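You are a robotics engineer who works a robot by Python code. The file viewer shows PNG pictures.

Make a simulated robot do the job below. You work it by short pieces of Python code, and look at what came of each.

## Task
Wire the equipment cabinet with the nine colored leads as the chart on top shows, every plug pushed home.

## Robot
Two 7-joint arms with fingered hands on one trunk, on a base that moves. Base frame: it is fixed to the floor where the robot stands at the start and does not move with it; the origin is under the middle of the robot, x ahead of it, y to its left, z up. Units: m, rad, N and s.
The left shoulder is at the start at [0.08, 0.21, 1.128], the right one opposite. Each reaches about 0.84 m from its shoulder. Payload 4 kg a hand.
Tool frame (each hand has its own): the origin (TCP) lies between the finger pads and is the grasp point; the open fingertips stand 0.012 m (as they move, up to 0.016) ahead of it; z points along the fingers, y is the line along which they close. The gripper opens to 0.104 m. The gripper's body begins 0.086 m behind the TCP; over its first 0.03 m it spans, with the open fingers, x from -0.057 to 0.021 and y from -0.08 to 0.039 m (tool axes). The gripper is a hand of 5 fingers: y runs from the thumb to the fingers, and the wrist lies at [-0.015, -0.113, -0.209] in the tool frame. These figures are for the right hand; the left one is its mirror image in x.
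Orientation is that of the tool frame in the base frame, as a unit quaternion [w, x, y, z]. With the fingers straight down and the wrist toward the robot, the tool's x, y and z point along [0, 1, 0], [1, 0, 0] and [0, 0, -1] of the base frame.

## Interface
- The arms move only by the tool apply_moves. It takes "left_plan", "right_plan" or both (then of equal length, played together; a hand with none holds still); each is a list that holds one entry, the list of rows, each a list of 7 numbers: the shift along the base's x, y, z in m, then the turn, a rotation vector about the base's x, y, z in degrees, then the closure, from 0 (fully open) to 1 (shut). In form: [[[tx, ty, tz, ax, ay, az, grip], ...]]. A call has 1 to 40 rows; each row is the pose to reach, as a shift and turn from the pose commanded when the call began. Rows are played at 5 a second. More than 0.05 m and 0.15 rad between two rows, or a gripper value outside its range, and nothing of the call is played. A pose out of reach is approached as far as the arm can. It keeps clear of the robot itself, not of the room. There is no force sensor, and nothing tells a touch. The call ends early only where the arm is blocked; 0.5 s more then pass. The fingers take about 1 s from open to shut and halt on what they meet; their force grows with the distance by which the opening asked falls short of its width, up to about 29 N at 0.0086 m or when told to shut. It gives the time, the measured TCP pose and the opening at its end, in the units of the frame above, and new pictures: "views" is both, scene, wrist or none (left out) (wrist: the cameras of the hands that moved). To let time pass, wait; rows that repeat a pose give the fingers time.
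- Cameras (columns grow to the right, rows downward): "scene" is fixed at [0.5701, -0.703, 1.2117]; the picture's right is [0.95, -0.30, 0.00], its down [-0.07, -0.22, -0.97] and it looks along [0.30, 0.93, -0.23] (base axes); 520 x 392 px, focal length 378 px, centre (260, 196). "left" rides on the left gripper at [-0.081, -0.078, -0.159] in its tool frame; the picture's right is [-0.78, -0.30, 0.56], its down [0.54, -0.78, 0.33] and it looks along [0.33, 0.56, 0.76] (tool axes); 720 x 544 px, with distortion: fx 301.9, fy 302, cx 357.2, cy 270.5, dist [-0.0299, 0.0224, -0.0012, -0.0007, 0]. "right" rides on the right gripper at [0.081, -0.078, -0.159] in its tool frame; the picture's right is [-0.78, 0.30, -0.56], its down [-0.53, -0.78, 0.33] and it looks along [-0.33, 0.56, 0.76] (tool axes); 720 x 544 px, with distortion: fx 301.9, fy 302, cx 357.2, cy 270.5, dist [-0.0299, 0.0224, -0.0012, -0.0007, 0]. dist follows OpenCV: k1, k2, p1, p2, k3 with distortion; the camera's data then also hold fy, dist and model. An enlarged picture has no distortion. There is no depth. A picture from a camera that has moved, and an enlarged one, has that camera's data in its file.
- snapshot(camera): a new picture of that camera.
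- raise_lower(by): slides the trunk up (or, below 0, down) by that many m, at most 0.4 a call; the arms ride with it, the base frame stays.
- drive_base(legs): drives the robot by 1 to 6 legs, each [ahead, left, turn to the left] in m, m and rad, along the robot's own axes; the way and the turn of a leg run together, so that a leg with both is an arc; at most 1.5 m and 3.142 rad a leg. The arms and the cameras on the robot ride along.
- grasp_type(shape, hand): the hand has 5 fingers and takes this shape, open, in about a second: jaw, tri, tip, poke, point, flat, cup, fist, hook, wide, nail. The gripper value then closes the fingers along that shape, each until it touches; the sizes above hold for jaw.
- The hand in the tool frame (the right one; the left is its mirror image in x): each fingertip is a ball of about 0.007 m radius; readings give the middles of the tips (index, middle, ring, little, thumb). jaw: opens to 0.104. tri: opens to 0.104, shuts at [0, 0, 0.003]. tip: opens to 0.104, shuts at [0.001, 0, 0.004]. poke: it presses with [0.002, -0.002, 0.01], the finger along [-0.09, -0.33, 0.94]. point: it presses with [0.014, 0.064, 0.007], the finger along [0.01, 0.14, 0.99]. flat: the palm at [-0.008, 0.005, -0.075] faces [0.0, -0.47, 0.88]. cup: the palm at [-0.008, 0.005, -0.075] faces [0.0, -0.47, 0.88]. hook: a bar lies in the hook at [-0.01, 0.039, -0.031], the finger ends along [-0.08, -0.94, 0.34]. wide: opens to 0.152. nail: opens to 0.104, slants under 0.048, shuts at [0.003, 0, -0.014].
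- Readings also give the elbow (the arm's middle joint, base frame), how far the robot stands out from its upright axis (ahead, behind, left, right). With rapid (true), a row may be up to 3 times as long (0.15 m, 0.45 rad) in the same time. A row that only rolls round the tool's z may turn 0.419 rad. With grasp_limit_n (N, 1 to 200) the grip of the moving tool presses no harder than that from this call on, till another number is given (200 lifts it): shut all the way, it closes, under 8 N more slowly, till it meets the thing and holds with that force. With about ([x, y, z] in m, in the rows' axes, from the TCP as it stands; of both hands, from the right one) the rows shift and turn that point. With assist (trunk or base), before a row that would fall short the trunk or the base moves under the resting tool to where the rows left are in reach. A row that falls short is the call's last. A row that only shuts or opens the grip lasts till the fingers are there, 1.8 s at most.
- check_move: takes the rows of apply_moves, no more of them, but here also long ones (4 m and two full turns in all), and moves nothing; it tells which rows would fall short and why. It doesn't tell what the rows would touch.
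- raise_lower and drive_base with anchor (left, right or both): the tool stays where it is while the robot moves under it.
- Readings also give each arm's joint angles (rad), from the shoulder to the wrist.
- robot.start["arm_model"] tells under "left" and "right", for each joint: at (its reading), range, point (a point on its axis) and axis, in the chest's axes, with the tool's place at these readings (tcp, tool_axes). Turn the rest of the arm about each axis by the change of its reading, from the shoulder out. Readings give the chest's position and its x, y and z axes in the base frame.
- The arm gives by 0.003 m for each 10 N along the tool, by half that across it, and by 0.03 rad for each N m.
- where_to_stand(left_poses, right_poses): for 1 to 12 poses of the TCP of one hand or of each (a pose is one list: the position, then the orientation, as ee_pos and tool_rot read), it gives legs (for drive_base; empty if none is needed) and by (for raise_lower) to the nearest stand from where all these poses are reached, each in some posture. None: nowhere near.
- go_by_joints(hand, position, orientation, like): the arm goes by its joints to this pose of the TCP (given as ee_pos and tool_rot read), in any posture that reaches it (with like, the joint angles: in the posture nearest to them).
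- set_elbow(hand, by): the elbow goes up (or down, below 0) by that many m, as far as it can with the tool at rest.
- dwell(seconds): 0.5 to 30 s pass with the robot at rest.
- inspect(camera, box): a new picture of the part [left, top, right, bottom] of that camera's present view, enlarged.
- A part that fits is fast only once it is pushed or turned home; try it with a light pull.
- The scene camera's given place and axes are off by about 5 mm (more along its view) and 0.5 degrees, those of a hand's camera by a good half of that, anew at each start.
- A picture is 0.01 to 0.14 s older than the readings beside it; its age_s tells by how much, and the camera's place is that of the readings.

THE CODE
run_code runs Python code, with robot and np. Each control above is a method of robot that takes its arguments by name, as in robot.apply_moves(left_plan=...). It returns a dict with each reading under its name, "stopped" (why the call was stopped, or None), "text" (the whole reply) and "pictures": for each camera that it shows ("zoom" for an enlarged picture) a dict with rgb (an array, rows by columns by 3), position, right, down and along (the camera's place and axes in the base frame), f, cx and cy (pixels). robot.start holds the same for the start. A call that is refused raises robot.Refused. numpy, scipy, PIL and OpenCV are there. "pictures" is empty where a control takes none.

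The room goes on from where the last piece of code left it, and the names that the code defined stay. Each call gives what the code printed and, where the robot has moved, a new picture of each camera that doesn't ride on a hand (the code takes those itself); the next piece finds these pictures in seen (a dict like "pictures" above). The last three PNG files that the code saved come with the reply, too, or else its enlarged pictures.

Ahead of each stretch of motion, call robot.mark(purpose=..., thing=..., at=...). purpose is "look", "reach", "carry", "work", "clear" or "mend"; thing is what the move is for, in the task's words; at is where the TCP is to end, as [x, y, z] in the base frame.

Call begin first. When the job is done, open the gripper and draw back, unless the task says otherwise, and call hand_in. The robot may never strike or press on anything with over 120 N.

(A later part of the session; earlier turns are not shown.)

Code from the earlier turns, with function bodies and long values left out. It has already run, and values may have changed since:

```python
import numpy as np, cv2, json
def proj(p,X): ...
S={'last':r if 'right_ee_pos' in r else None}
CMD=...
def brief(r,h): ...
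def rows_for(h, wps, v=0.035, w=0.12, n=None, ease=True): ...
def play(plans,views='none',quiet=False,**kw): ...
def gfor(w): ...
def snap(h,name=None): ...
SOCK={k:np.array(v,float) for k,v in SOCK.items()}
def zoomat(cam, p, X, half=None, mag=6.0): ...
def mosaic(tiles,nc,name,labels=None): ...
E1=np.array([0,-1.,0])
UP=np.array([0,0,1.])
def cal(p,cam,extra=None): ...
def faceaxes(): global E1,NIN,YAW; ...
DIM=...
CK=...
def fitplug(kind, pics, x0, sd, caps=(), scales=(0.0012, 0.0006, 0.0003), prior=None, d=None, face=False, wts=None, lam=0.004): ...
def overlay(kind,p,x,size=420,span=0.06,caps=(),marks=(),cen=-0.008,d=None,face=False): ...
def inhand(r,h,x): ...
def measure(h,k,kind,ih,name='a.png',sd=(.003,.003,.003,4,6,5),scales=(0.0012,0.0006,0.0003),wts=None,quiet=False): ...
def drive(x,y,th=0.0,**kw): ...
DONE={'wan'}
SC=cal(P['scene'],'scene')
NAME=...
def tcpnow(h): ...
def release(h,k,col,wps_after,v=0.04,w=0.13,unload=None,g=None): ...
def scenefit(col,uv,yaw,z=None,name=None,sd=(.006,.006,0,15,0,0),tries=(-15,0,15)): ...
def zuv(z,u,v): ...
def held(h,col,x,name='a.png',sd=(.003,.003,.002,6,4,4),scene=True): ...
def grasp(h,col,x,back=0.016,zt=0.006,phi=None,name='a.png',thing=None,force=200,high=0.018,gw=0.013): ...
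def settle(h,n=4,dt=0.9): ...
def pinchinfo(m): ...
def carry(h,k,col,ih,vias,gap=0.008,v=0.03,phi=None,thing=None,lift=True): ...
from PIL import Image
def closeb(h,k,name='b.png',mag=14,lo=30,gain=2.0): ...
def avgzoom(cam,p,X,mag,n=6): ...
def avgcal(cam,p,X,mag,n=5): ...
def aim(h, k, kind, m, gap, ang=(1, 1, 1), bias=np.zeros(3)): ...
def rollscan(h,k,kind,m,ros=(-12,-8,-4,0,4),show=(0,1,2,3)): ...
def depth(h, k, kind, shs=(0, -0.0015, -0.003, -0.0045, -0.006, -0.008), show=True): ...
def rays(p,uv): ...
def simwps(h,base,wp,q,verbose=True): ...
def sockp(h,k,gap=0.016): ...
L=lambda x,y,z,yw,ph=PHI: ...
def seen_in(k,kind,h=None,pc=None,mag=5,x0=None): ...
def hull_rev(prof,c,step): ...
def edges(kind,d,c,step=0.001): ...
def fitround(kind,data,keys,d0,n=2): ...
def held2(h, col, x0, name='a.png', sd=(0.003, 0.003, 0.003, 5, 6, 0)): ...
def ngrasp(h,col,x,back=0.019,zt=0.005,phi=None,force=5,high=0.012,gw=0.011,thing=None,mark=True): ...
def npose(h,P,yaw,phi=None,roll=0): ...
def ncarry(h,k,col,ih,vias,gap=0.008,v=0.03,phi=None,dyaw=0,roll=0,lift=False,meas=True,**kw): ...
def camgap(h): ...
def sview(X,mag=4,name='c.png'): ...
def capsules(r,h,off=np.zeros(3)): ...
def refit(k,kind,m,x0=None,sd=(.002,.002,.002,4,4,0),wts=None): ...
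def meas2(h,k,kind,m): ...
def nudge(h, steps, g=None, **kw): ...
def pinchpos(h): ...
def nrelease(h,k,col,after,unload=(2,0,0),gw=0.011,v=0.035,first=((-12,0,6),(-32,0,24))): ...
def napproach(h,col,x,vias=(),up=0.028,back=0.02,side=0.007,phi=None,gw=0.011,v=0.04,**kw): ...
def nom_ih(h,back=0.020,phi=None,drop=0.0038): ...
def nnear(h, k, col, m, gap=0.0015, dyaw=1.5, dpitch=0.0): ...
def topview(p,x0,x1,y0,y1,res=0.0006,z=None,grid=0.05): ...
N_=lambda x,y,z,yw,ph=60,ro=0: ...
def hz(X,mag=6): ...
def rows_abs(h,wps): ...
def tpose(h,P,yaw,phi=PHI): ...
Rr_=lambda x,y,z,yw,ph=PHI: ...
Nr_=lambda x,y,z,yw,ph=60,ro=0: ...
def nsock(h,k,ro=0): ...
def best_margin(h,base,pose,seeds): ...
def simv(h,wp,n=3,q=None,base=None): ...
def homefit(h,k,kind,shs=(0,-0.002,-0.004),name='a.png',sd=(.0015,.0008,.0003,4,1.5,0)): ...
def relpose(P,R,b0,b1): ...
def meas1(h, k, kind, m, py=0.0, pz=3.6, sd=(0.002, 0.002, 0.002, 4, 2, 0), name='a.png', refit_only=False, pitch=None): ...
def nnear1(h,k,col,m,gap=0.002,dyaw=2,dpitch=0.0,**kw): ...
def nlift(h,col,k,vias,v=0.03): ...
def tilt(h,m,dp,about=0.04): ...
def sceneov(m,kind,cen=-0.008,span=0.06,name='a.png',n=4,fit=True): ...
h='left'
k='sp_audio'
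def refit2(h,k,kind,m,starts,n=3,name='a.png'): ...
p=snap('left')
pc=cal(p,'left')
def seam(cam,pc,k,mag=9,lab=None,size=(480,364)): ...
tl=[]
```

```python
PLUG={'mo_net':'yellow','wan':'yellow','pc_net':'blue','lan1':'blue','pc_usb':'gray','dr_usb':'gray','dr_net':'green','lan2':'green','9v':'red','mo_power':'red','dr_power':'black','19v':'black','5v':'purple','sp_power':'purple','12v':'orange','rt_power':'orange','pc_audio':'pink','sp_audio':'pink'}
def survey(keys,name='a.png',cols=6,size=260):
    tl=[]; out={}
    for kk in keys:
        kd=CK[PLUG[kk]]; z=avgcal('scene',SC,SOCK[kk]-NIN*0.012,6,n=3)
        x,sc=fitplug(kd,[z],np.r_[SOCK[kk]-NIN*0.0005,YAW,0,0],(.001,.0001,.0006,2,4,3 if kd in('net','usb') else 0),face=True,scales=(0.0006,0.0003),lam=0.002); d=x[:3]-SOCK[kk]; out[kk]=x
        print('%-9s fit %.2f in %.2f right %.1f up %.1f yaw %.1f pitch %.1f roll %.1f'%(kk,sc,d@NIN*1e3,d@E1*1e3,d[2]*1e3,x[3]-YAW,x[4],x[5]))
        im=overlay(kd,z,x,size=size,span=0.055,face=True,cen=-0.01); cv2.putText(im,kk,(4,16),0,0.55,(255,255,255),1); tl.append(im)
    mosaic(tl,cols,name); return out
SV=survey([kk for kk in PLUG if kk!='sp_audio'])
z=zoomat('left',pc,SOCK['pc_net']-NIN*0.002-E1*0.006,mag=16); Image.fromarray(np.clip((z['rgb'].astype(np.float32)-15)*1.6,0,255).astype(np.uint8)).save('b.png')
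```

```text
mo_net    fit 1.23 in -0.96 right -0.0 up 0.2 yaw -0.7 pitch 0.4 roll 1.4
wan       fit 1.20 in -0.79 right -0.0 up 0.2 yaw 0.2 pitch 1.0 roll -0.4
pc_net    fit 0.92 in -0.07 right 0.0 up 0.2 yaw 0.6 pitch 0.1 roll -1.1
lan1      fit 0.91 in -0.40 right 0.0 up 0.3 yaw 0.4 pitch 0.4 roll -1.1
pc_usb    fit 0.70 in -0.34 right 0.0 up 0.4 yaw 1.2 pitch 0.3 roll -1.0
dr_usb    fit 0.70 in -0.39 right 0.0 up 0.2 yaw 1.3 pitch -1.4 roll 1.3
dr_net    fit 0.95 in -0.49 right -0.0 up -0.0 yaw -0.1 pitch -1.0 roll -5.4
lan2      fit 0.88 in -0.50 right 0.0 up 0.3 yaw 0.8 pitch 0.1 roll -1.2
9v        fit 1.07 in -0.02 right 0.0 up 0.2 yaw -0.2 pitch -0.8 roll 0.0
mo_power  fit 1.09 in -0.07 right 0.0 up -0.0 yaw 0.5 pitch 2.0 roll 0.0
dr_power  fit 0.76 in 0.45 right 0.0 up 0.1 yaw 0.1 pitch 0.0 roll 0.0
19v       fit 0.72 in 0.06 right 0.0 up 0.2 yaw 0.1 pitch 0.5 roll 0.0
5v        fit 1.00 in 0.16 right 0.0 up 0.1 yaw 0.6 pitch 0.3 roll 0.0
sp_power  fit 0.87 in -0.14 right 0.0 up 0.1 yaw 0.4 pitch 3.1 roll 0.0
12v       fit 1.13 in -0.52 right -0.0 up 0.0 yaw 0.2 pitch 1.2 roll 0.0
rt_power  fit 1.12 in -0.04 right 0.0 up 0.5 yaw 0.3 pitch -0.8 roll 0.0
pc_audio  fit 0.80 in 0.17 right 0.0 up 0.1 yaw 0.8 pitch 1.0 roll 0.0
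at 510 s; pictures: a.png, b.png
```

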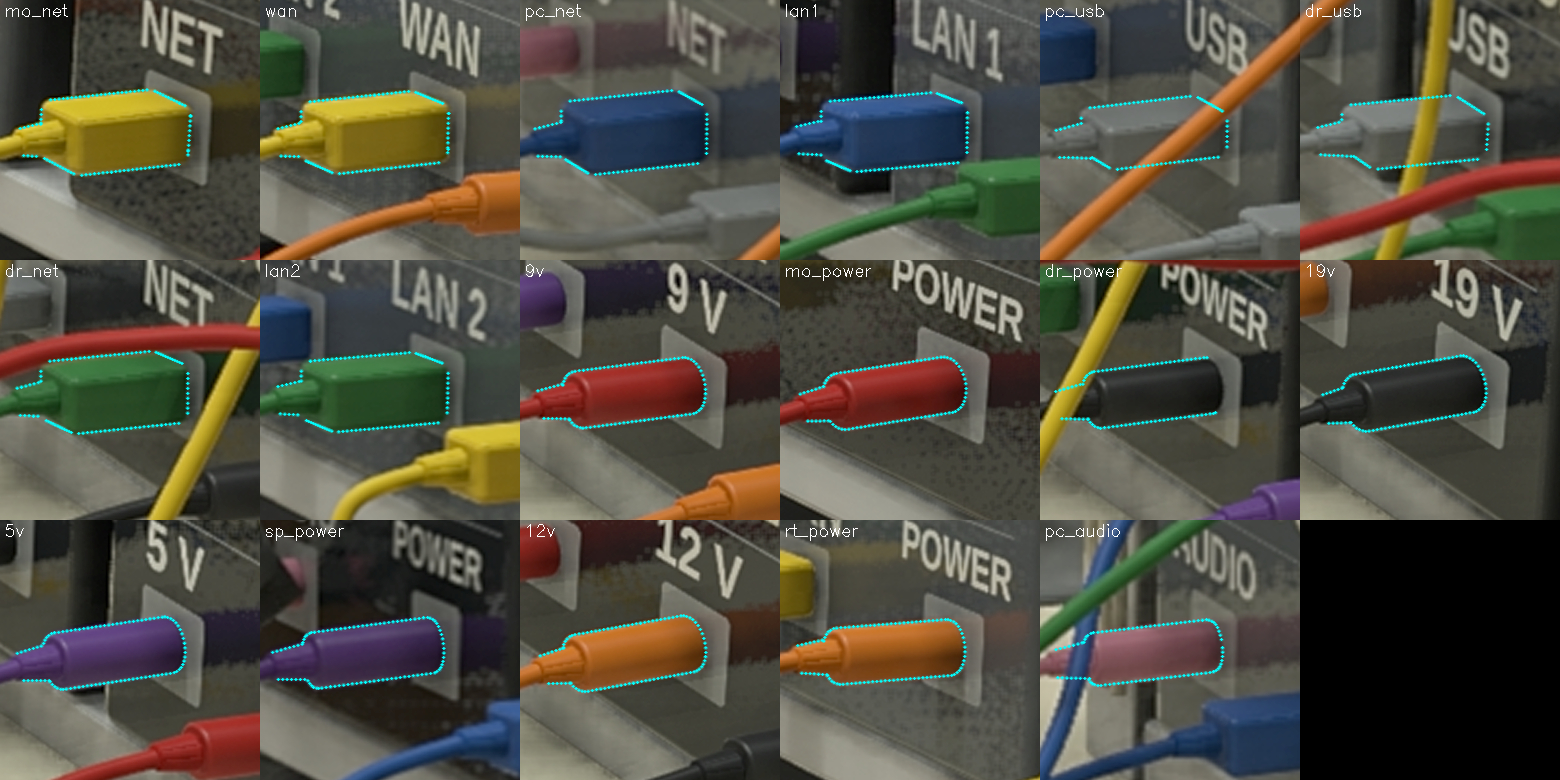

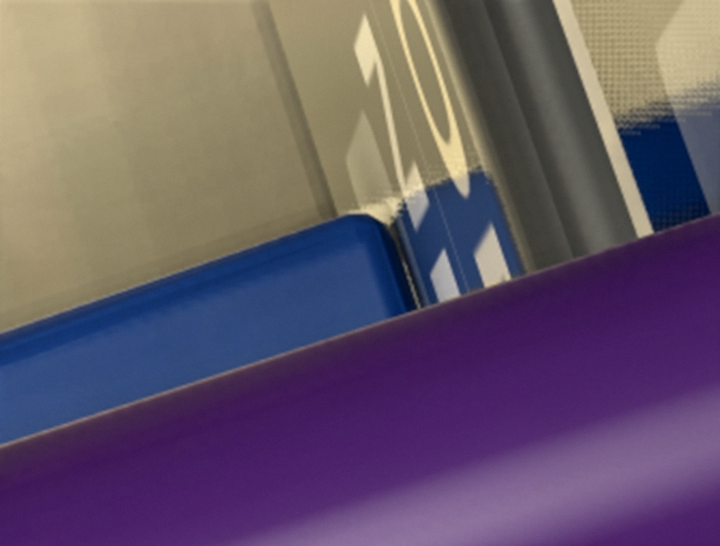

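```python
tl=[]; prof={}
for kk in('lan1','lan2','wan','mo_net','pc_net','dr_net'):
    z=avgzoom('scene',SC,SOCK[kk]-NIN*0.008,6,n=10); z=cal(z,'scene'); im=z['rgb'].astype(np.float32)
    # the plug's right side face, unrolled: s along NIN, t up
    ss=np.arange(-0.034,0.008,0.00005); tt=np.arange(0.012,-0.012,-0.00005); Sg,Tg=np.meshgrid(ss,tt)
    X=SOCK[kk]+E1*DIM['net']['W']/2+Sg.reshape(-1,1)*NIN+Tg.reshape(-1,1)*UP; uv=proj(z,X).astype(np.float32)
    w=cv2.remap(im,uv[:,0].reshape(Sg.shape),uv[:,1].reshape(Sg.shape),cv2.INTER_CUBIC); pr=w[np.abs(tt)<0.003].mean(0); prof[kk]=pr
    w=np.clip((w-10)*1.5,0,255).astype(np.uint8).copy(); j=int(round(0.034/0.00005)); w[::12,j]=(255,255,255); w[::12,j-554]=(255,255,255); cv2.putText(w,kk,(4,24),0,0.9,(255,255,255),2); tl.append(cv2.resize(w,(630,360),interpolation=cv2.INTER_AREA))
    g=np.linalg.norm(np.gradient(cv2.GaussianBlur(pr[None],(0,0),3)[0],axis=0),axis=1)
    lin=(pr/255)**2.2; gl=np.linalg.norm(np.gradient(cv2.GaussianBlur(lin[None].astype(np.float32),(0,0),3)[0],axis=0),axis=1)
    out=[]
    for a,b in((-0.0022,0.0008),(0.0012,0.0035)):
        mk=(ss>a)&(ss<b); out+=[ss[mk][np.argmax(g[mk])]*1e3,ss[mk][np.argmax(gl[mk])]*1e3]
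    print(kk,'front edge %.2f (lin %.2f)   plate edge %.2f (lin %.2f)'%tuple(out))
mosaic(tl,2,'a.png')
```

```text
lan1 front edge -0.80 (lin -0.70)   plate edge 2.20 (lin 2.05)
lan2 front edge -0.70 (lin -0.60)   plate edge 2.25 (lin 2.20)
wan front edge -0.60 (lin -0.50)   plate edge 2.40 (lin 2.35)
mo_net front edge -0.30 (lin 0.75)   plate edge 2.80 (lin 2.65)
pc_net front edge -0.90 (lin -0.35)   plate edge 2.00 (lin 1.85)
dr_net front edge -1.75 (lin -0.30)   plate edge 3.45 (lin 3.45)
at 510 s; pictures: a.png
```

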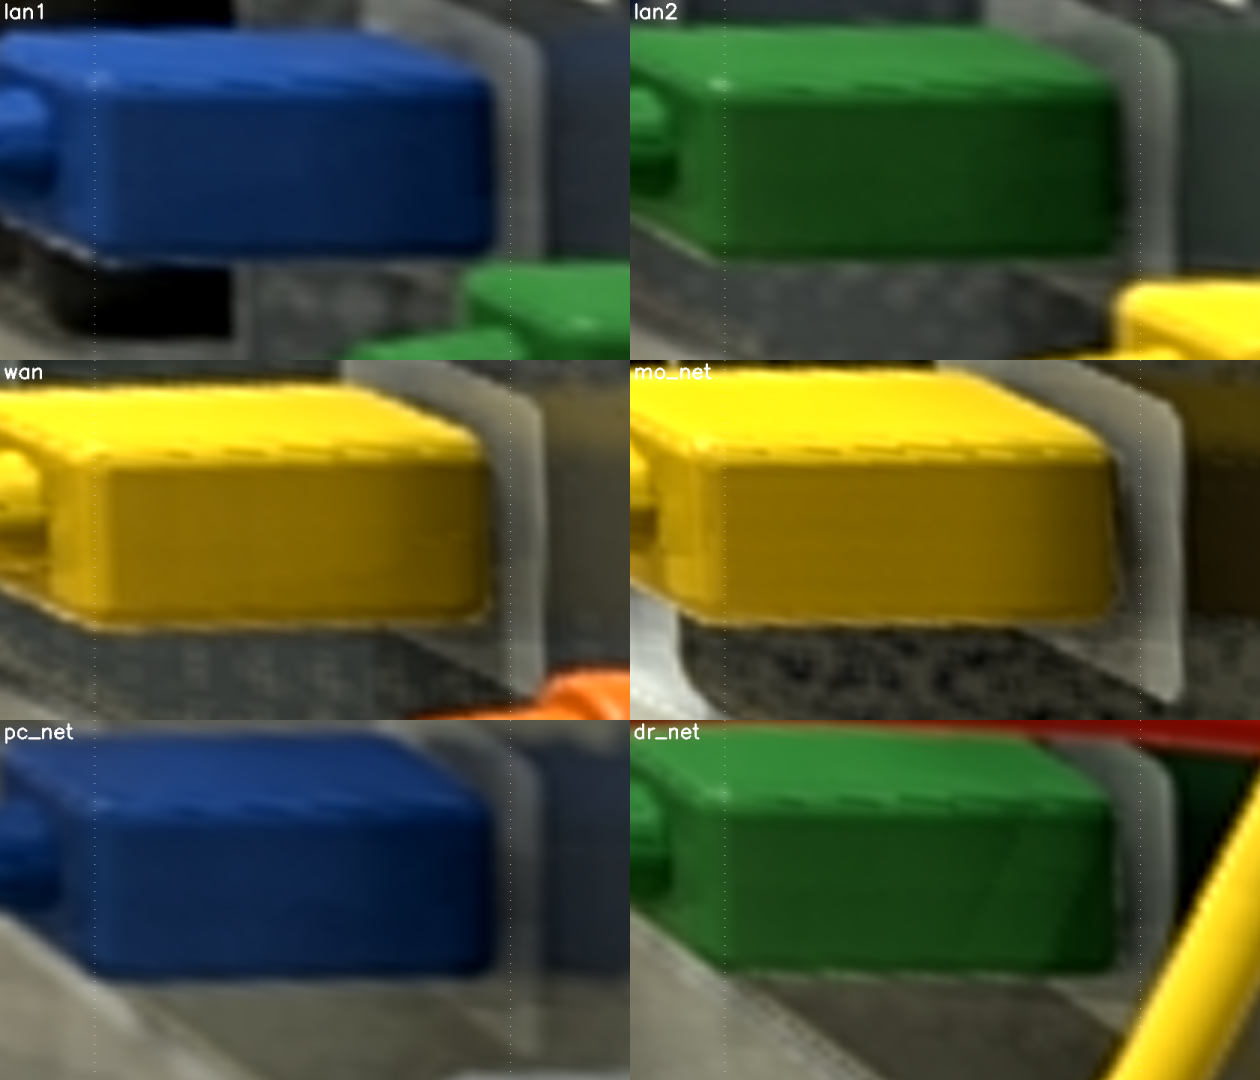

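```python
h='left'; c=CMD[h]; g=gfor(DIM['power']['W']+0.011); u=NIN*0.0018
Pp=SOCK['sp_power']-NIN*0.0205+UP*0.0008-E1*0.0012-S['off']; Tp,Rp=npose(h,Pp,YAW,60)
c0=dict(c); c['p']=c['p']+u; c['g']=g; T=c['p']
rows=rows_for(h,[(T-NIN*0.010+UP*0.008,c['R'],g),(T-NIN*0.018+UP*0.030+E1*0.006,c['R'],g),(Tp-NIN*0.012+UP*0.030-E1*0.004,Rp,g),(Tp-NIN*0.003+UP*0.012,Rp,g),(Tp,Rp,g)],v=0.016); c.update(c0)
rows=[list(u)+[0,0,0,g],list(u)+[0,0,0,g]]+[list(np.array(r_[:3])+u)+r_[3:] for r_ in rows]; rows=[[float(a) for a in r_] for r_ in rows]
print(len(rows),robot.check_move(left_plan=[rows])['text'][:60])
robot.mark(purpose='reach',thing='purple lead plug in '+NAME['sp_power'],at=[float(v) for v in Tp])
r=play({h:rows}); DONE.add('sp_audio'); settle(h)
k='sp_power'; kind='power'; col='purple'
m=measure(h,k,kind,inhand(S['last'],h,np.r_[SOCK[k]-NIN*0.0006-S['off'],YAW,3,0]),sd=(.0015,.0015,.001,2,2,0)); pinchinfo(m); camgap(h); closeb(h,k,mag=8,lo=20,gain=1.6)
```

```text
12 every row is in reach
left fingertips at the last pose, as n
left t 513.1 stopped None pos [1.036  0.4846 0.9457] pos-cmd mm [ 0.2 -1.  -1. ] rot deg [-0.23  0.09 -0.28] w 0.0236
   tips [-0.0032, 0.019, -0.0139] [-0.0017, -0.0203, -0.0155] q [-0.225, 1.244, 0.709, 0.819, -1.37, -1.417, 1.721] elbow [0.6395, 0.3525, 1.017] chest [0.2688, 0.318, 1.1251]
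   > left joints allow a turn about the tool's z of: [3.665, -0.698]
REGISTRATION FAILED
reg 0.40 shift [-0.  -0.5 -0.2] fit 1.91 tip-socket mm: in 8.8 right 0.0 up 0.4 | shoulder in -0.5 | yaw -1.4 pitch 3.9 roll 0.0 | vs expected [ 0.1  0.2 -0.2]
  pinch in plug axes [-22.6  -1.3   2.5]
  camera centre 25.3 mm from the face, y 0.401 z 1.124
at 513 s; pictures: scene, a.png, b.png
```

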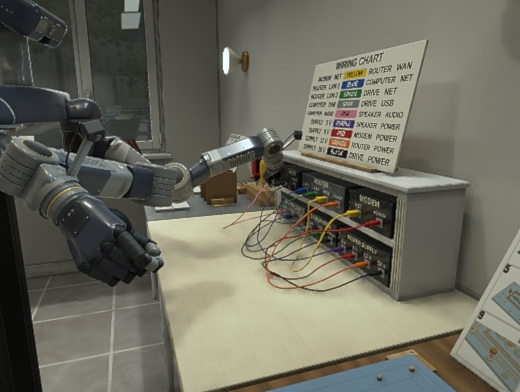

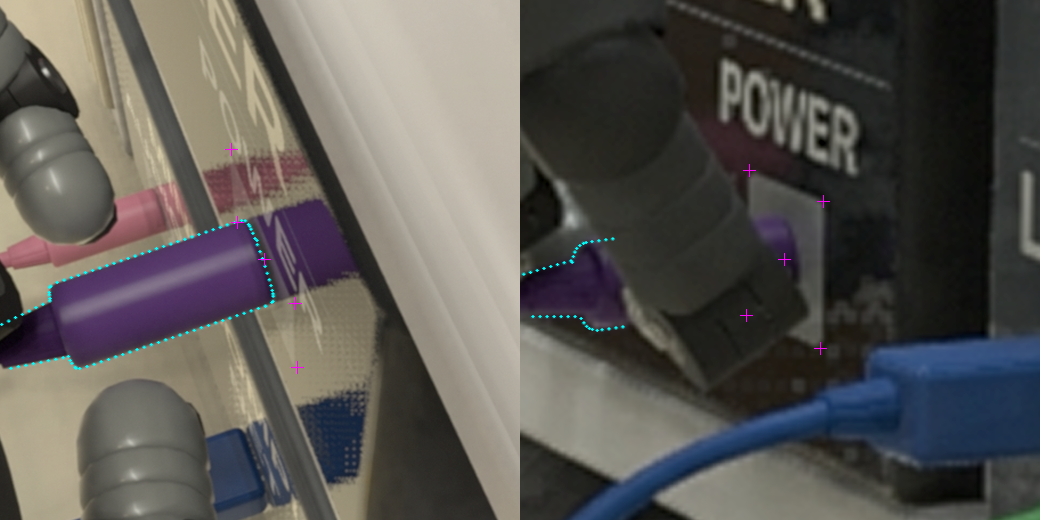

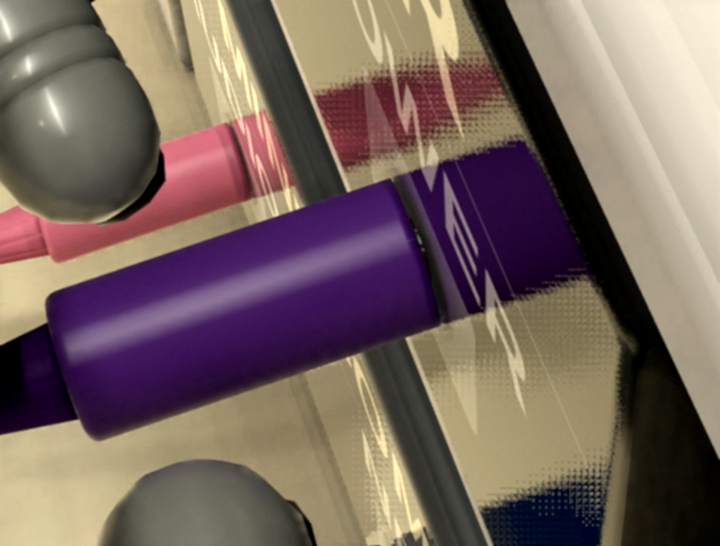

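```python
pc=cal(S['m']['p'],'left'); tl=[]
for kk in('lan1','pc_usb','pc_net','dr_usb','sp_audio','pc_audio'):
    uv=proj(pc,SOCK[kk][None])[0]; print(kk,uv)
    if 15<uv[0]<705 and 15<uv[1]<529: tl.append(seam('left',pc,kk,mag=10))
mosaic(tl,3,'c.png')
robot.mark(purpose='work',thing='purple lead plug into '+NAME[k],at=[float(v) for v in CMD[h]['p']+NIN*0.003])
r=nudge(h,[(1.2,-2.3,-0.9,0,CMD[h]['g']),(1.2,-2.3,-0.9,0,1.0),(2.6,-1.9,0.2,0.3,1.0),(4.6,-1.2,0.7,0.6,1.0),(6.6,-0.4,0.8,0.9,1.0),(8.6,0.4,0.8,1.2,1.0)],grasp_limit_n=22)
closeb(h,k,mag=8,lo=20,gain=1.6)
```

```text
lan1 [452.8989 476.0007]
pc_usb [407.1592 420.2015]
pc_net [379.9737 347.3394]
dr_usb [450.331  535.6659]
sp_audio [346.6458 217.8177]
pc_audio [358.8219 290.3973]
left t 515.6 stopped None pos [1.0371 0.487  0.9479] pos-cmd mm [-7.6  1.4  0.3] rot deg [-0.06  0.46  0.25] w 0.004
   tips [-0.0038, 0.0085, -0.0125] [-0.0009, -0.0134, -0.0157] q [-0.213, 1.251, 0.702, 0.792, -1.374, -1.408, 1.749] elbow [0.6401, 0.3542, 1.0161] chest [0.2665, 0.3185, 1.1266]
   > left joints allow a turn about the tool's z of: [3.665, -0.698]
at 516 s; pictures: scene, c.png, b.png
```

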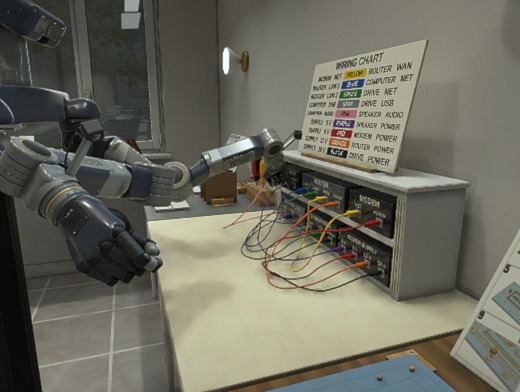

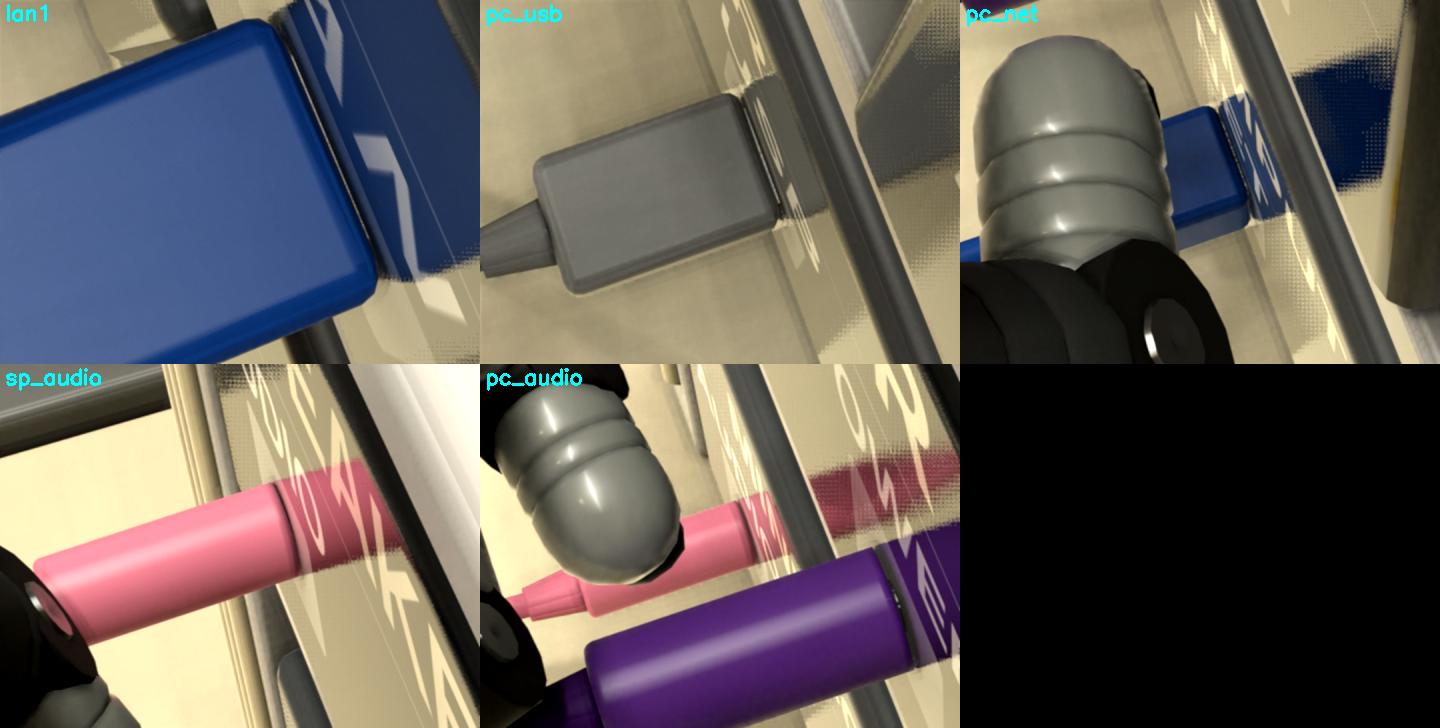

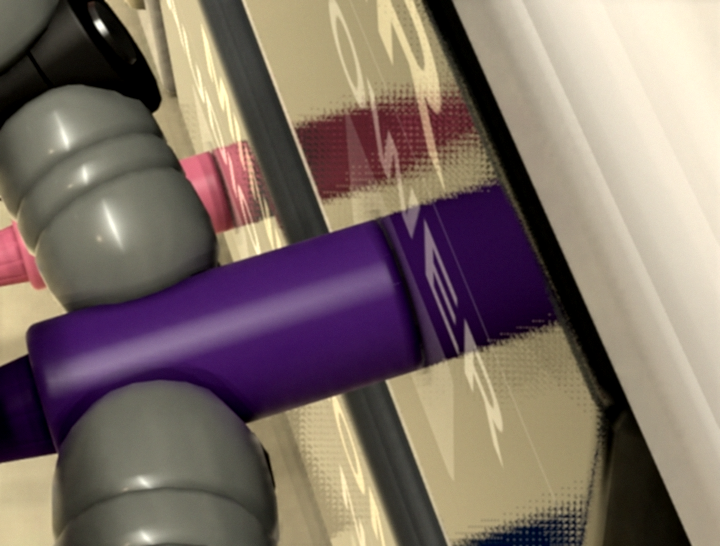

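```python
r=nudge(h,[(-3.6,-1.0,-0.2),(-7.2,-2.0,-0.4),(-10.4,-2.8,-0.5)],grasp_limit_n=20)
closeb(h,k,mag=8,lo=20,gain=1.6)
c=CMD[h]; b0=S['last']['robot x, y, heading']; b0=(b0[0],b0[1],np.degrees(b0[2]))
ret=npose(h,(0.935,0.50,1.03),-4,58)
q1=simv(h,[(c['p'],c['R']),(c['p']-NIN*0.032+UP*0.024,c['R']),ret],n=1)
for b1 in((0.31,0.03,-16.2),(0.30,0.0,-16.2),(0.31,0.06,-20)):
    pl=relpose(*ret,b0,b1); print('--',b1,pl[0], 'right hand',relpose(CMD['right']['p'],CMD['right']['R'],b0,b1)[0])
    q,W,E=simwps(h,b1,[pl,npose(h,SOCK['wan']-NIN*0.04+UP*0.045,YAW,60),npose(h,SOCK['wan']-NIN*0.02,YAW,60),npose(h,SOCK['mo_net']-NIN*0.04+UP*0.04,YAW,60),npose(h,SOCK['mo_net']-NIN*0.012,YAW,60)],q1); print(W,E)
```

```text
left t 516.4 stopped None pos [1.0355 0.4858 0.9473] pos-cmd mm [ 1.3 -2.1  0.2] rot deg [-0.04  0.1  -0.22] w 0.0035
   tips [-0.0036, 0.0064, -0.0133] [-0.0032, -0.0133, -0.0154] q [-0.239, 1.237, 0.731, 0.85, -1.388, -1.396, 1.716] elbow [0.6363, 0.3482, 1.014] chest [0.2693, 0.3187, 1.1259]
   > left joints allow a turn about the tool's z of: [3.84, -0.873]
[1.002 0.487 0.971] err 0.0000 margin 0.63 [-0.37  1.25  0.89  1.04 -1.52 -1.37  1.6 ] elbow [0.612 0.314 1.024] rel [0.33 0.09]
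[0.941 0.5   1.016] err 0.0000 margin 0.70 [-0.57  1.3   1.02  1.44 -1.54 -1.3   1.23] elbow [0.575 0.272 1.039] rel [0.31 0.04]
-- (0.31, 0.03, -16.2) [0.9846 0.2096 1.0164] right hand [ 0.6245 -0.4987  1.0112]
[1.026 0.26  0.991] err 0.0000 margin 0.72 [-0.36  1.32  1.03  1.2  -1.57 -1.29  1.38] elbow [0.663 0.022 1.044] rel [0.34 0.09]
[1.046 0.261 0.946] err 0.0000 margin 0.76 [-0.3   1.24  1.01  1.09 -1.51 -1.25  1.48] elbow [0.666 0.039 1.02 ] rel [0.34 0.11]
[1.033 0.095 0.986] err 0.0000 margin 0.52 [-0.51  1.37  0.95  0.86 -1.7  -1.49  1.8 ] elbow [ 0.635 -0.012  1.057] rel [0.32 0.05]
[1.061 0.097 0.946] err 0.0000 margin 0.55 [-0.41  1.33  0.89  0.68 -1.62 -1.45  1.93] elbow [0.656 0.013 1.046] rel [0.34 0.08]
0.5217430792627513 4.684599430295247e-16
-- (0.3, 0.0, -16.2) [0.9746 0.1796 1.0164] right hand [ 0.6145 -0.5287  1.0112]
[1.026 0.26  0.991] err 0.0000 margin 0.74 [-0.28  1.32  1.02  1.16 -1.53 -1.27  1.34] elbow [0.668 0.011 1.045] rel [0.35 0.11]
[1.046 0.261 0.946] err 0.0000 margin 0.78 [-0.22  1.24  0.99  1.05 -1.47 -1.22  1.45] elbow [0.67  0.029 1.021] rel [0.35 0.13]
[1.033 0.095 0.986] err 0.0000 margin 0.56 [-0.46  1.36  0.94  0.88 -1.67 -1.45  1.75] elbow [ 0.636 -0.031  1.054] rel [0.33 0.06]
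[1.061 0.097 0.946] err 0.0000 margin 0.59 [-0.35  1.32  0.88  0.7  -1.59 -1.42  1.88] elbow [ 0.655 -0.005  1.043] rel [0.34 0.09]
0.5558853124180545 6.945831254317149e-16
-- (0.31, 0.06, -20) [0.995  0.1945 1.0164] right hand [ 0.5888 -0.4884  1.0112]
[1.026 0.26  0.991] err 0.0000 margin 0.70 [-0.36  1.31  1.04  1.24 -1.6  -1.3   1.4 ] elbow [0.661 0.028 1.043] rel [0.34 0.09]
[1.046 0.261 0.946] err 0.0000 margin 0.75 [-0.31  1.23  1.03  1.14 -1.54 -1.26  1.5 ] elbow [0.665 0.045 1.019] rel [0.34 0.11]
[1.033 0.095 0.986] err 0.0000 margin 0.50 [-0.5   1.37  0.96  0.87 -1.73 -1.51  1.83] elbow [ 0.635 -0.     1.058] rel [0.33 0.05]
[1.061 0.097 0.946] err 0.0000 margin 0.53 [-0.39  1.33  0.9   0.69 -1.65 -1.48  1.95] elbow [0.657 0.023 1.046] rel [0.34 0.08]
0.4993375091952157 6.777894446384177e-16
at 516 s; pictures: scene, b.png
```

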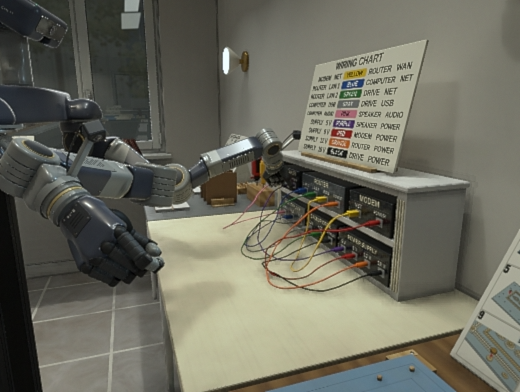

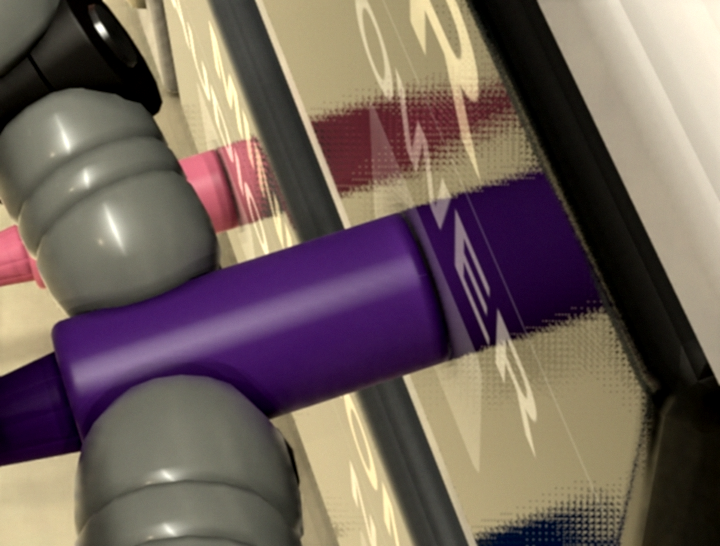

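```python
r=nrelease(h,k,col,[((0.93,0.52,1.03),-4,58)],unload=(1.8,0,0),gw=0.015)
robot.mark(purpose='reach',thing='yellow lead plug in '+NAME['mo_net'],at=[float(v) for v in npose(h,SOCK['mo_net']-NIN*0.02,YAW,60)[0]])
r=drive(0.32,0.03,-0.283); brief(r,h); p,_=settle(h); pc=cal(p,h); Image.fromarray(p['rgb']).save('a.png'); tl=[]
for kk in('lan2','wan','dr_net','dr_usb','rt_power','dr_power','5v','9v','mo_net'):
    uv=proj(pc,SOCK[kk][None])[0]; print(kk,uv)
    if 15<uv[0]<705 and 15<uv[1]<529: tl.append(seam('left',pc,kk,mag=12))
mosaic(tl,3,'c.png')
```

```text
left t 518.6 stopped None pos [0.9347 0.5178 1.0168] pos-cmd mm [-0.9 -1.8  0.4] rot deg [-0.08  0.18  0.16] w 0.0272
   tips [-0.0013, 0.021, -0.0142] [-0.0019, -0.0219, -0.0148] q [-0.41, 1.141, 0.75, 1.492, -1.299, -1.503, 1.199] elbow [0.5982, 0.3202, 0.9884] chest [0.2688, 0.3185, 1.1279]
   > left joints allow a turn about the tool's z of: [4.887, -1.92]
base [0.3149, 0.027, -0.289] None
left t 521.0 stopped None pos [0.9865 0.224  1.017 ] pos-cmd mm [0. 0. 0.] rot deg [0. 0. 0.] w 0.0272
   tips [-0.0013, 0.021, -0.0142] [-0.0019, -0.0219, -0.0148] q [-0.41, 1.141, 0.75, 1.492, -1.299, -1.503, 1.199] elbow [0.6452, 0.0273, 0.9894] chest [0.3198, 0.0274, 1.1274]
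lan2 [389.7585 234.3329]
wan [423.0074 283.0307]
dr_net [400.747  314.1241]
dr_usb [378.7939 276.7057]
rt_power [465.5817 345.9483]
dr_power [426.8971 358.6296]
5v [462.0676 418.5969]
9v [496.122  476.6819]
mo_net [562.2426 487.6667]
at 521 s; pictures: scene, a.png, c.png
```

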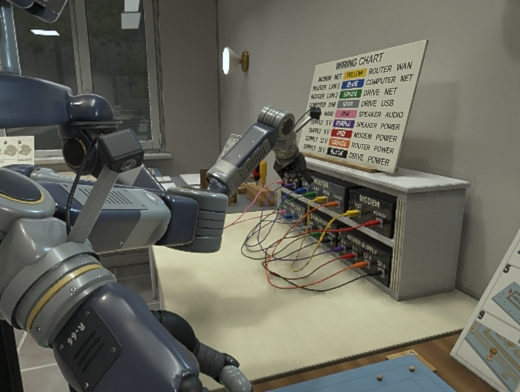

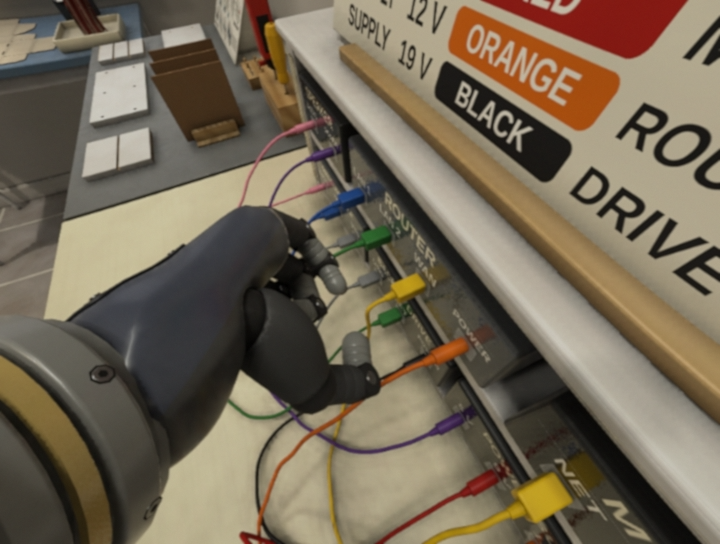

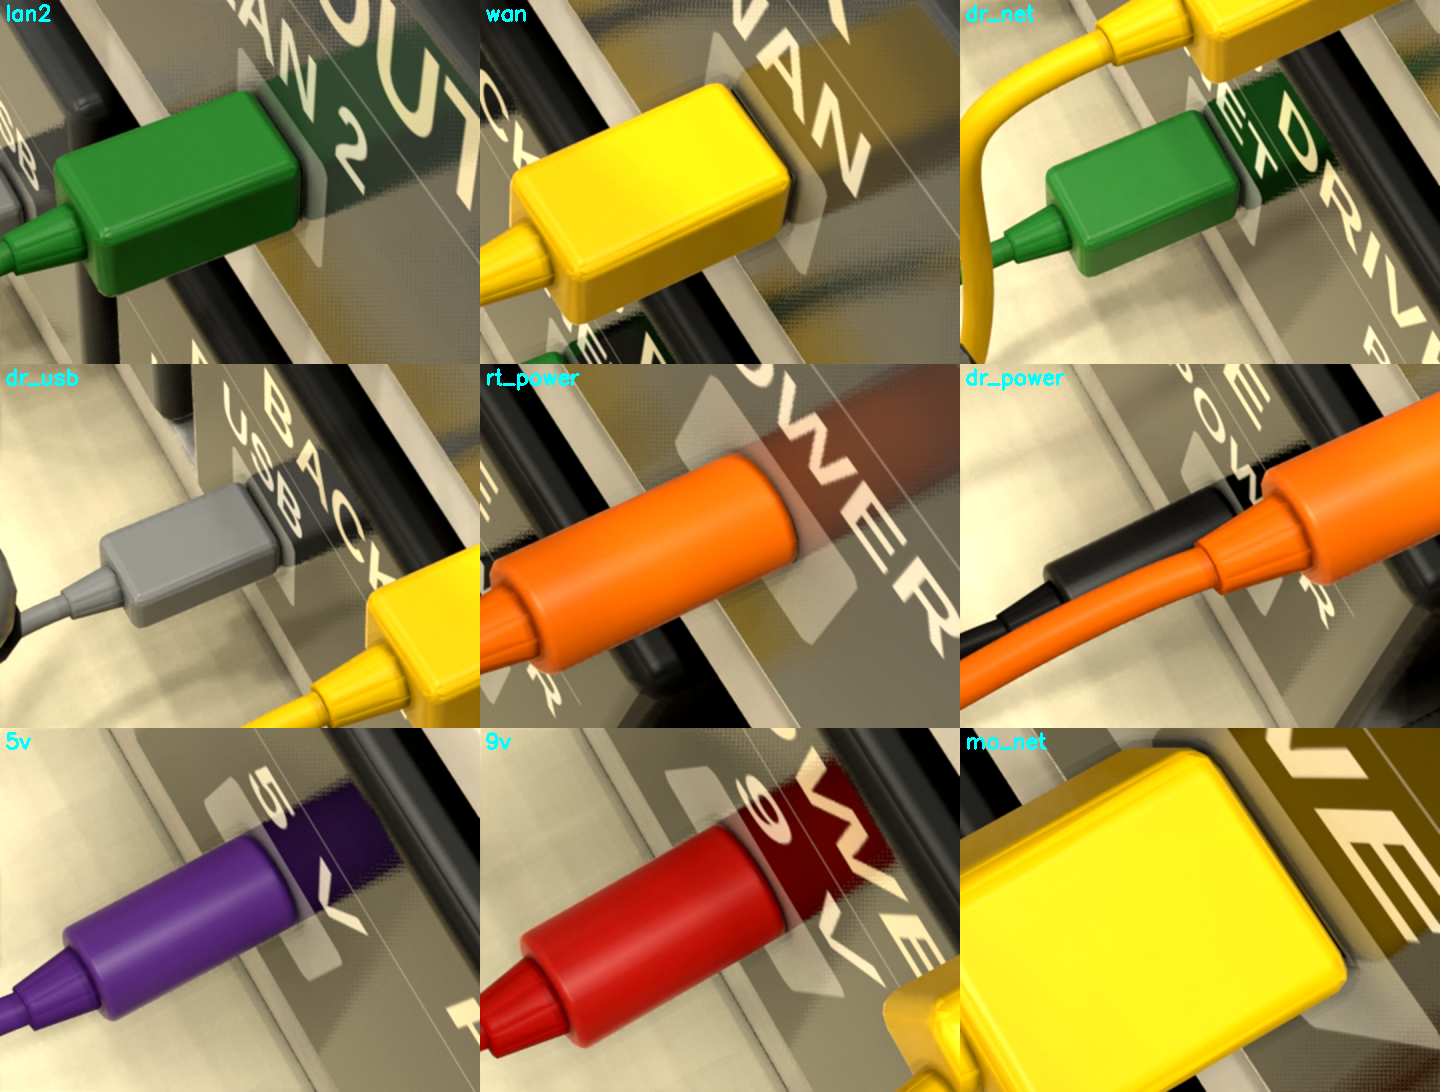

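```python
def straddle(h,k,col,vias=(),back=0.0185,pz=0.0015,first=None,v=0.02):
    kind=CK[col]; c=CMD[h]; g=gfor(DIM[kind]['W']+0.010)
    Pp=SOCK[k]-NIN*back+UP*pz-E1*0.0012-S['off']; Tp,Rp=npose(h,Pp,YAW,60); pre=[]; c0=dict(c); u=np.zeros(3)
    if first is not None: u=first; c['p']=c['p']+u; c['g']=g; T=c['p']; pre=[(T-NIN*0.010+UP*0.009,c['R'],g),(T-NIN*0.024+UP*0.036+E1*0.006,c['R'],g)]
    rows=rows_for(h,pre+[npose(h,*a)+(g,) for a in vias]+[(Tp-NIN*0.016+UP*0.034,Rp,g),(Tp-NIN*0.004+UP*0.014,Rp,g),(Tp,Rp,g)],v=v); c.update(c0)
    if first is not None: rows=[list(u)+[0,0,0,g],list(u)+[0,0,0,g]]+[list(np.array(r_[:3])+u)+r_[3:] for r_ in rows]
    rows=[[float(a) for a in r_] for r_ in rows]; t=robot.check_move(**{h+'_plan':[rows]})['text']
    if 'every row is in reach' not in t: print(t); return None
    robot.mark(purpose='reach',thing='%s lead plug in %s'%(col,NAME[k]),at=[float(v_) for v_ in Tp])
    play({h:rows}); settle(h)
    m=measure(h,k,kind,inhand(S['last'],h,np.r_[SOCK[k]-NIN*0.0007-S['off'],YAW,0,0]),sd=(.0015,.0015,.001,2,2,2)); pinchinfo(m); camgap(h); closeb(h,k,mag=9,lo=20,gain=1.4); return m
k='wan'; kind='net'; col='yellow'
m=straddle(h,k,col)
```

```text
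left t 522.9 stopped None pos [1.0472 0.2634 0.9467] pos-cmd mm [-0.2  0.4 -0.8] rot deg [-0.18  0.09 -0.03] w 0.0265
   tips [-0.0026, 0.0195, -0.0138] [-0.002, -0.0206, -0.015] q [-0.229, 1.127, 0.777, 1.145, -1.3, -1.379, 1.47] elbow [0.6776, 0.0648, 0.9856] chest [0.3204, 0.0282, 1.1264]
   > left joints allow a turn about the tool's z of: [4.538, -1.571]
REGISTRATION FAILED
reg 0.35 shift [-0.  -0.5 -0.2] fit 1.96 tip-socket mm: in 13.5 right 0.9 up -0.6 | shoulder in -0.1 | yaw 1.6 pitch -0.3 roll -0.5 | vs expected [ 0.7 -1.2 -0.6]
  pinch in plug axes [-19.    3.1   0.3]
  camera centre 21.6 mm from the face, y 0.181 z 1.123
at 523 s; pictures: scene, a.png, b.png
```

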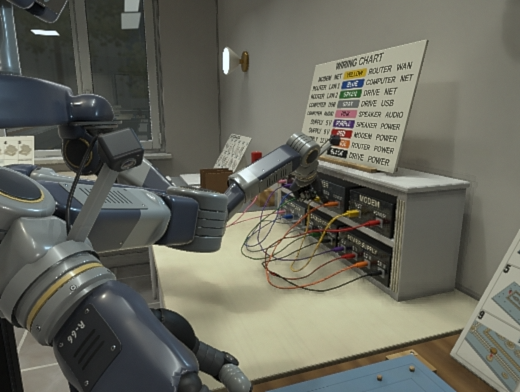

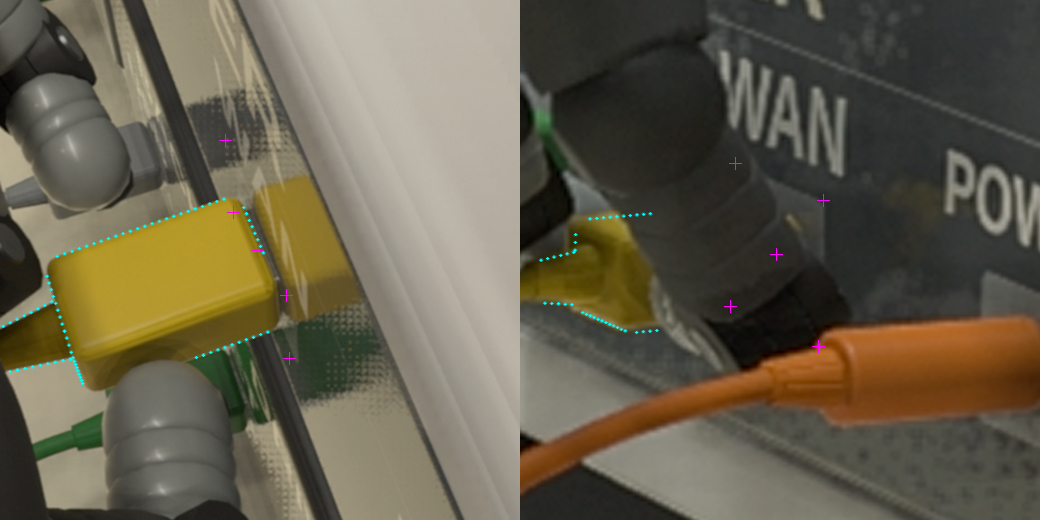

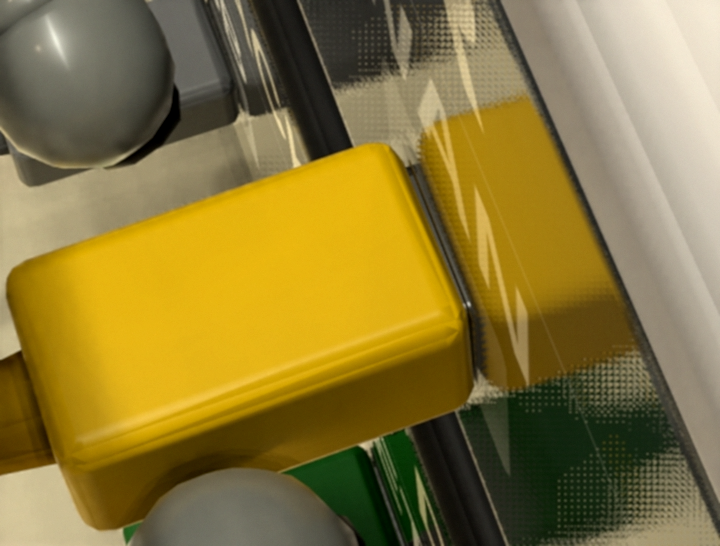

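```python
robot.mark(purpose='work',thing='yellow lead plug into '+NAME[k],at=[float(v) for v in CMD[h]['p']+NIN*0.002])
r=nudge(h,[(-0.8,1.6,0.8,0,CMD[h]['g']),(-0.8,1.6,0.8,0,1.0),(1.2,2.2,0.9,0.3,1.0),(3.4,3.0,0.9,0.6,1.0),(5.6,3.8,0.9,0.9,1.0),(7.6,4.6,0.9,1.2,1.0)],grasp_limit_n=25)
closeb(h,k,mag=9,lo=20,gain=1.4)
```

```text
left t 525.2 stopped None pos [1.0491 0.2613 0.9485] pos-cmd mm [-6.4  2.6 -0. ] rot deg [-0.13  0.2   0.11] w 0.0094
   tips [-0.0051, 0.0117, -0.0121] [-0.0007, -0.0139, -0.0142] q [-0.227, 1.129, 0.77, 1.127, -1.304, -1.37, 1.499] elbow [0.674, 0.0637, 0.9859] chest [0.3165, 0.0291, 1.1271]
   > left joints allow a turn about the tool's z of: [4.538, -1.396]
at 525 s; pictures: scene, b.png
```

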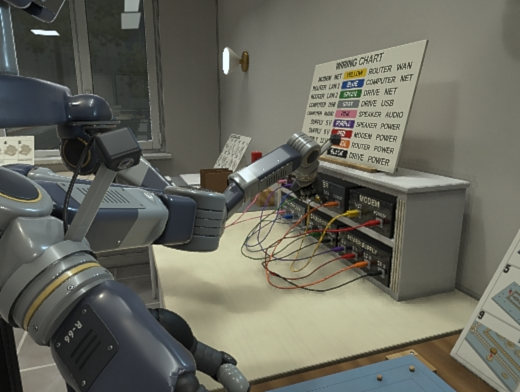

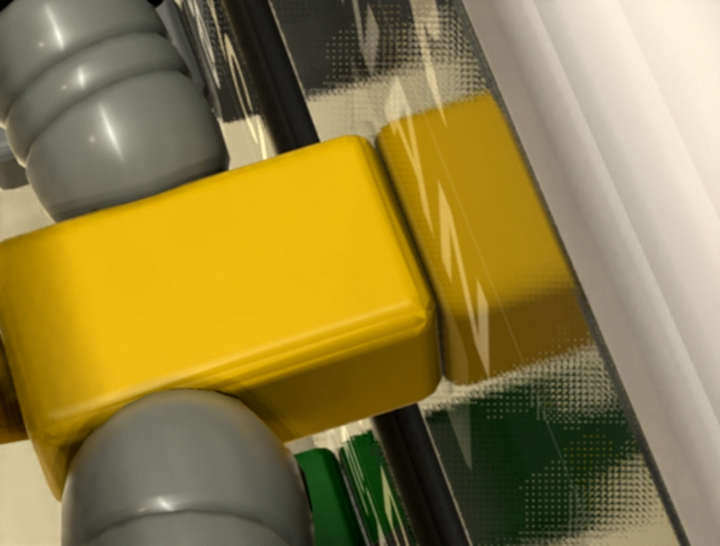

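```python
r=nudge(h,[(-3.3,-1.3,-0.1),(-6.5,-2.6,-0.2),(-9.4,-3.7,-0.3)],grasp_limit_n=20)
closeb(h,k,mag=9,lo=20,gain=1.4)
pc=cal(snap(h),h); tl=[]
for kk in('dr_net','dr_usb','lan2','dr_power','rt_power','lan1'):
    uv=proj(pc,SOCK[kk][None])[0]; print(kk,uv)
    if 15<uv[0]<705 and 15<uv[1]<529: tl.append(seam('left',pc,kk,mag=14))
mosaic(tl,3,'c.png')
```

```text
left t 526.2 stopped None pos [1.0488 0.2619 0.9488] pos-cmd mm [ 2.9 -0.1  0.6] rot deg [-0.08 -0.13 -0.48] w 0.009
   tips [-0.0031, 0.0115, -0.0131] [-0.0022, -0.0152, -0.015] q [-0.237, 1.114, 0.771, 1.171, -1.288, -1.365, 1.468] elbow [0.6717, 0.0635, 0.9802] chest [0.3196, 0.0279, 1.1268]
   > left joints allow a turn about the tool's z of: [4.538, -1.571]
dr_net [368.35   335.8774]
dr_usb [349.6573 284.3208]
lan2 [345.5162 231.0523]
dr_power [391.9604 400.7533]
rt_power [419.7541 415.8309]
lan1 [323.8974 177.2246]
at 526 s; pictures: scene, b.png, c.png
```

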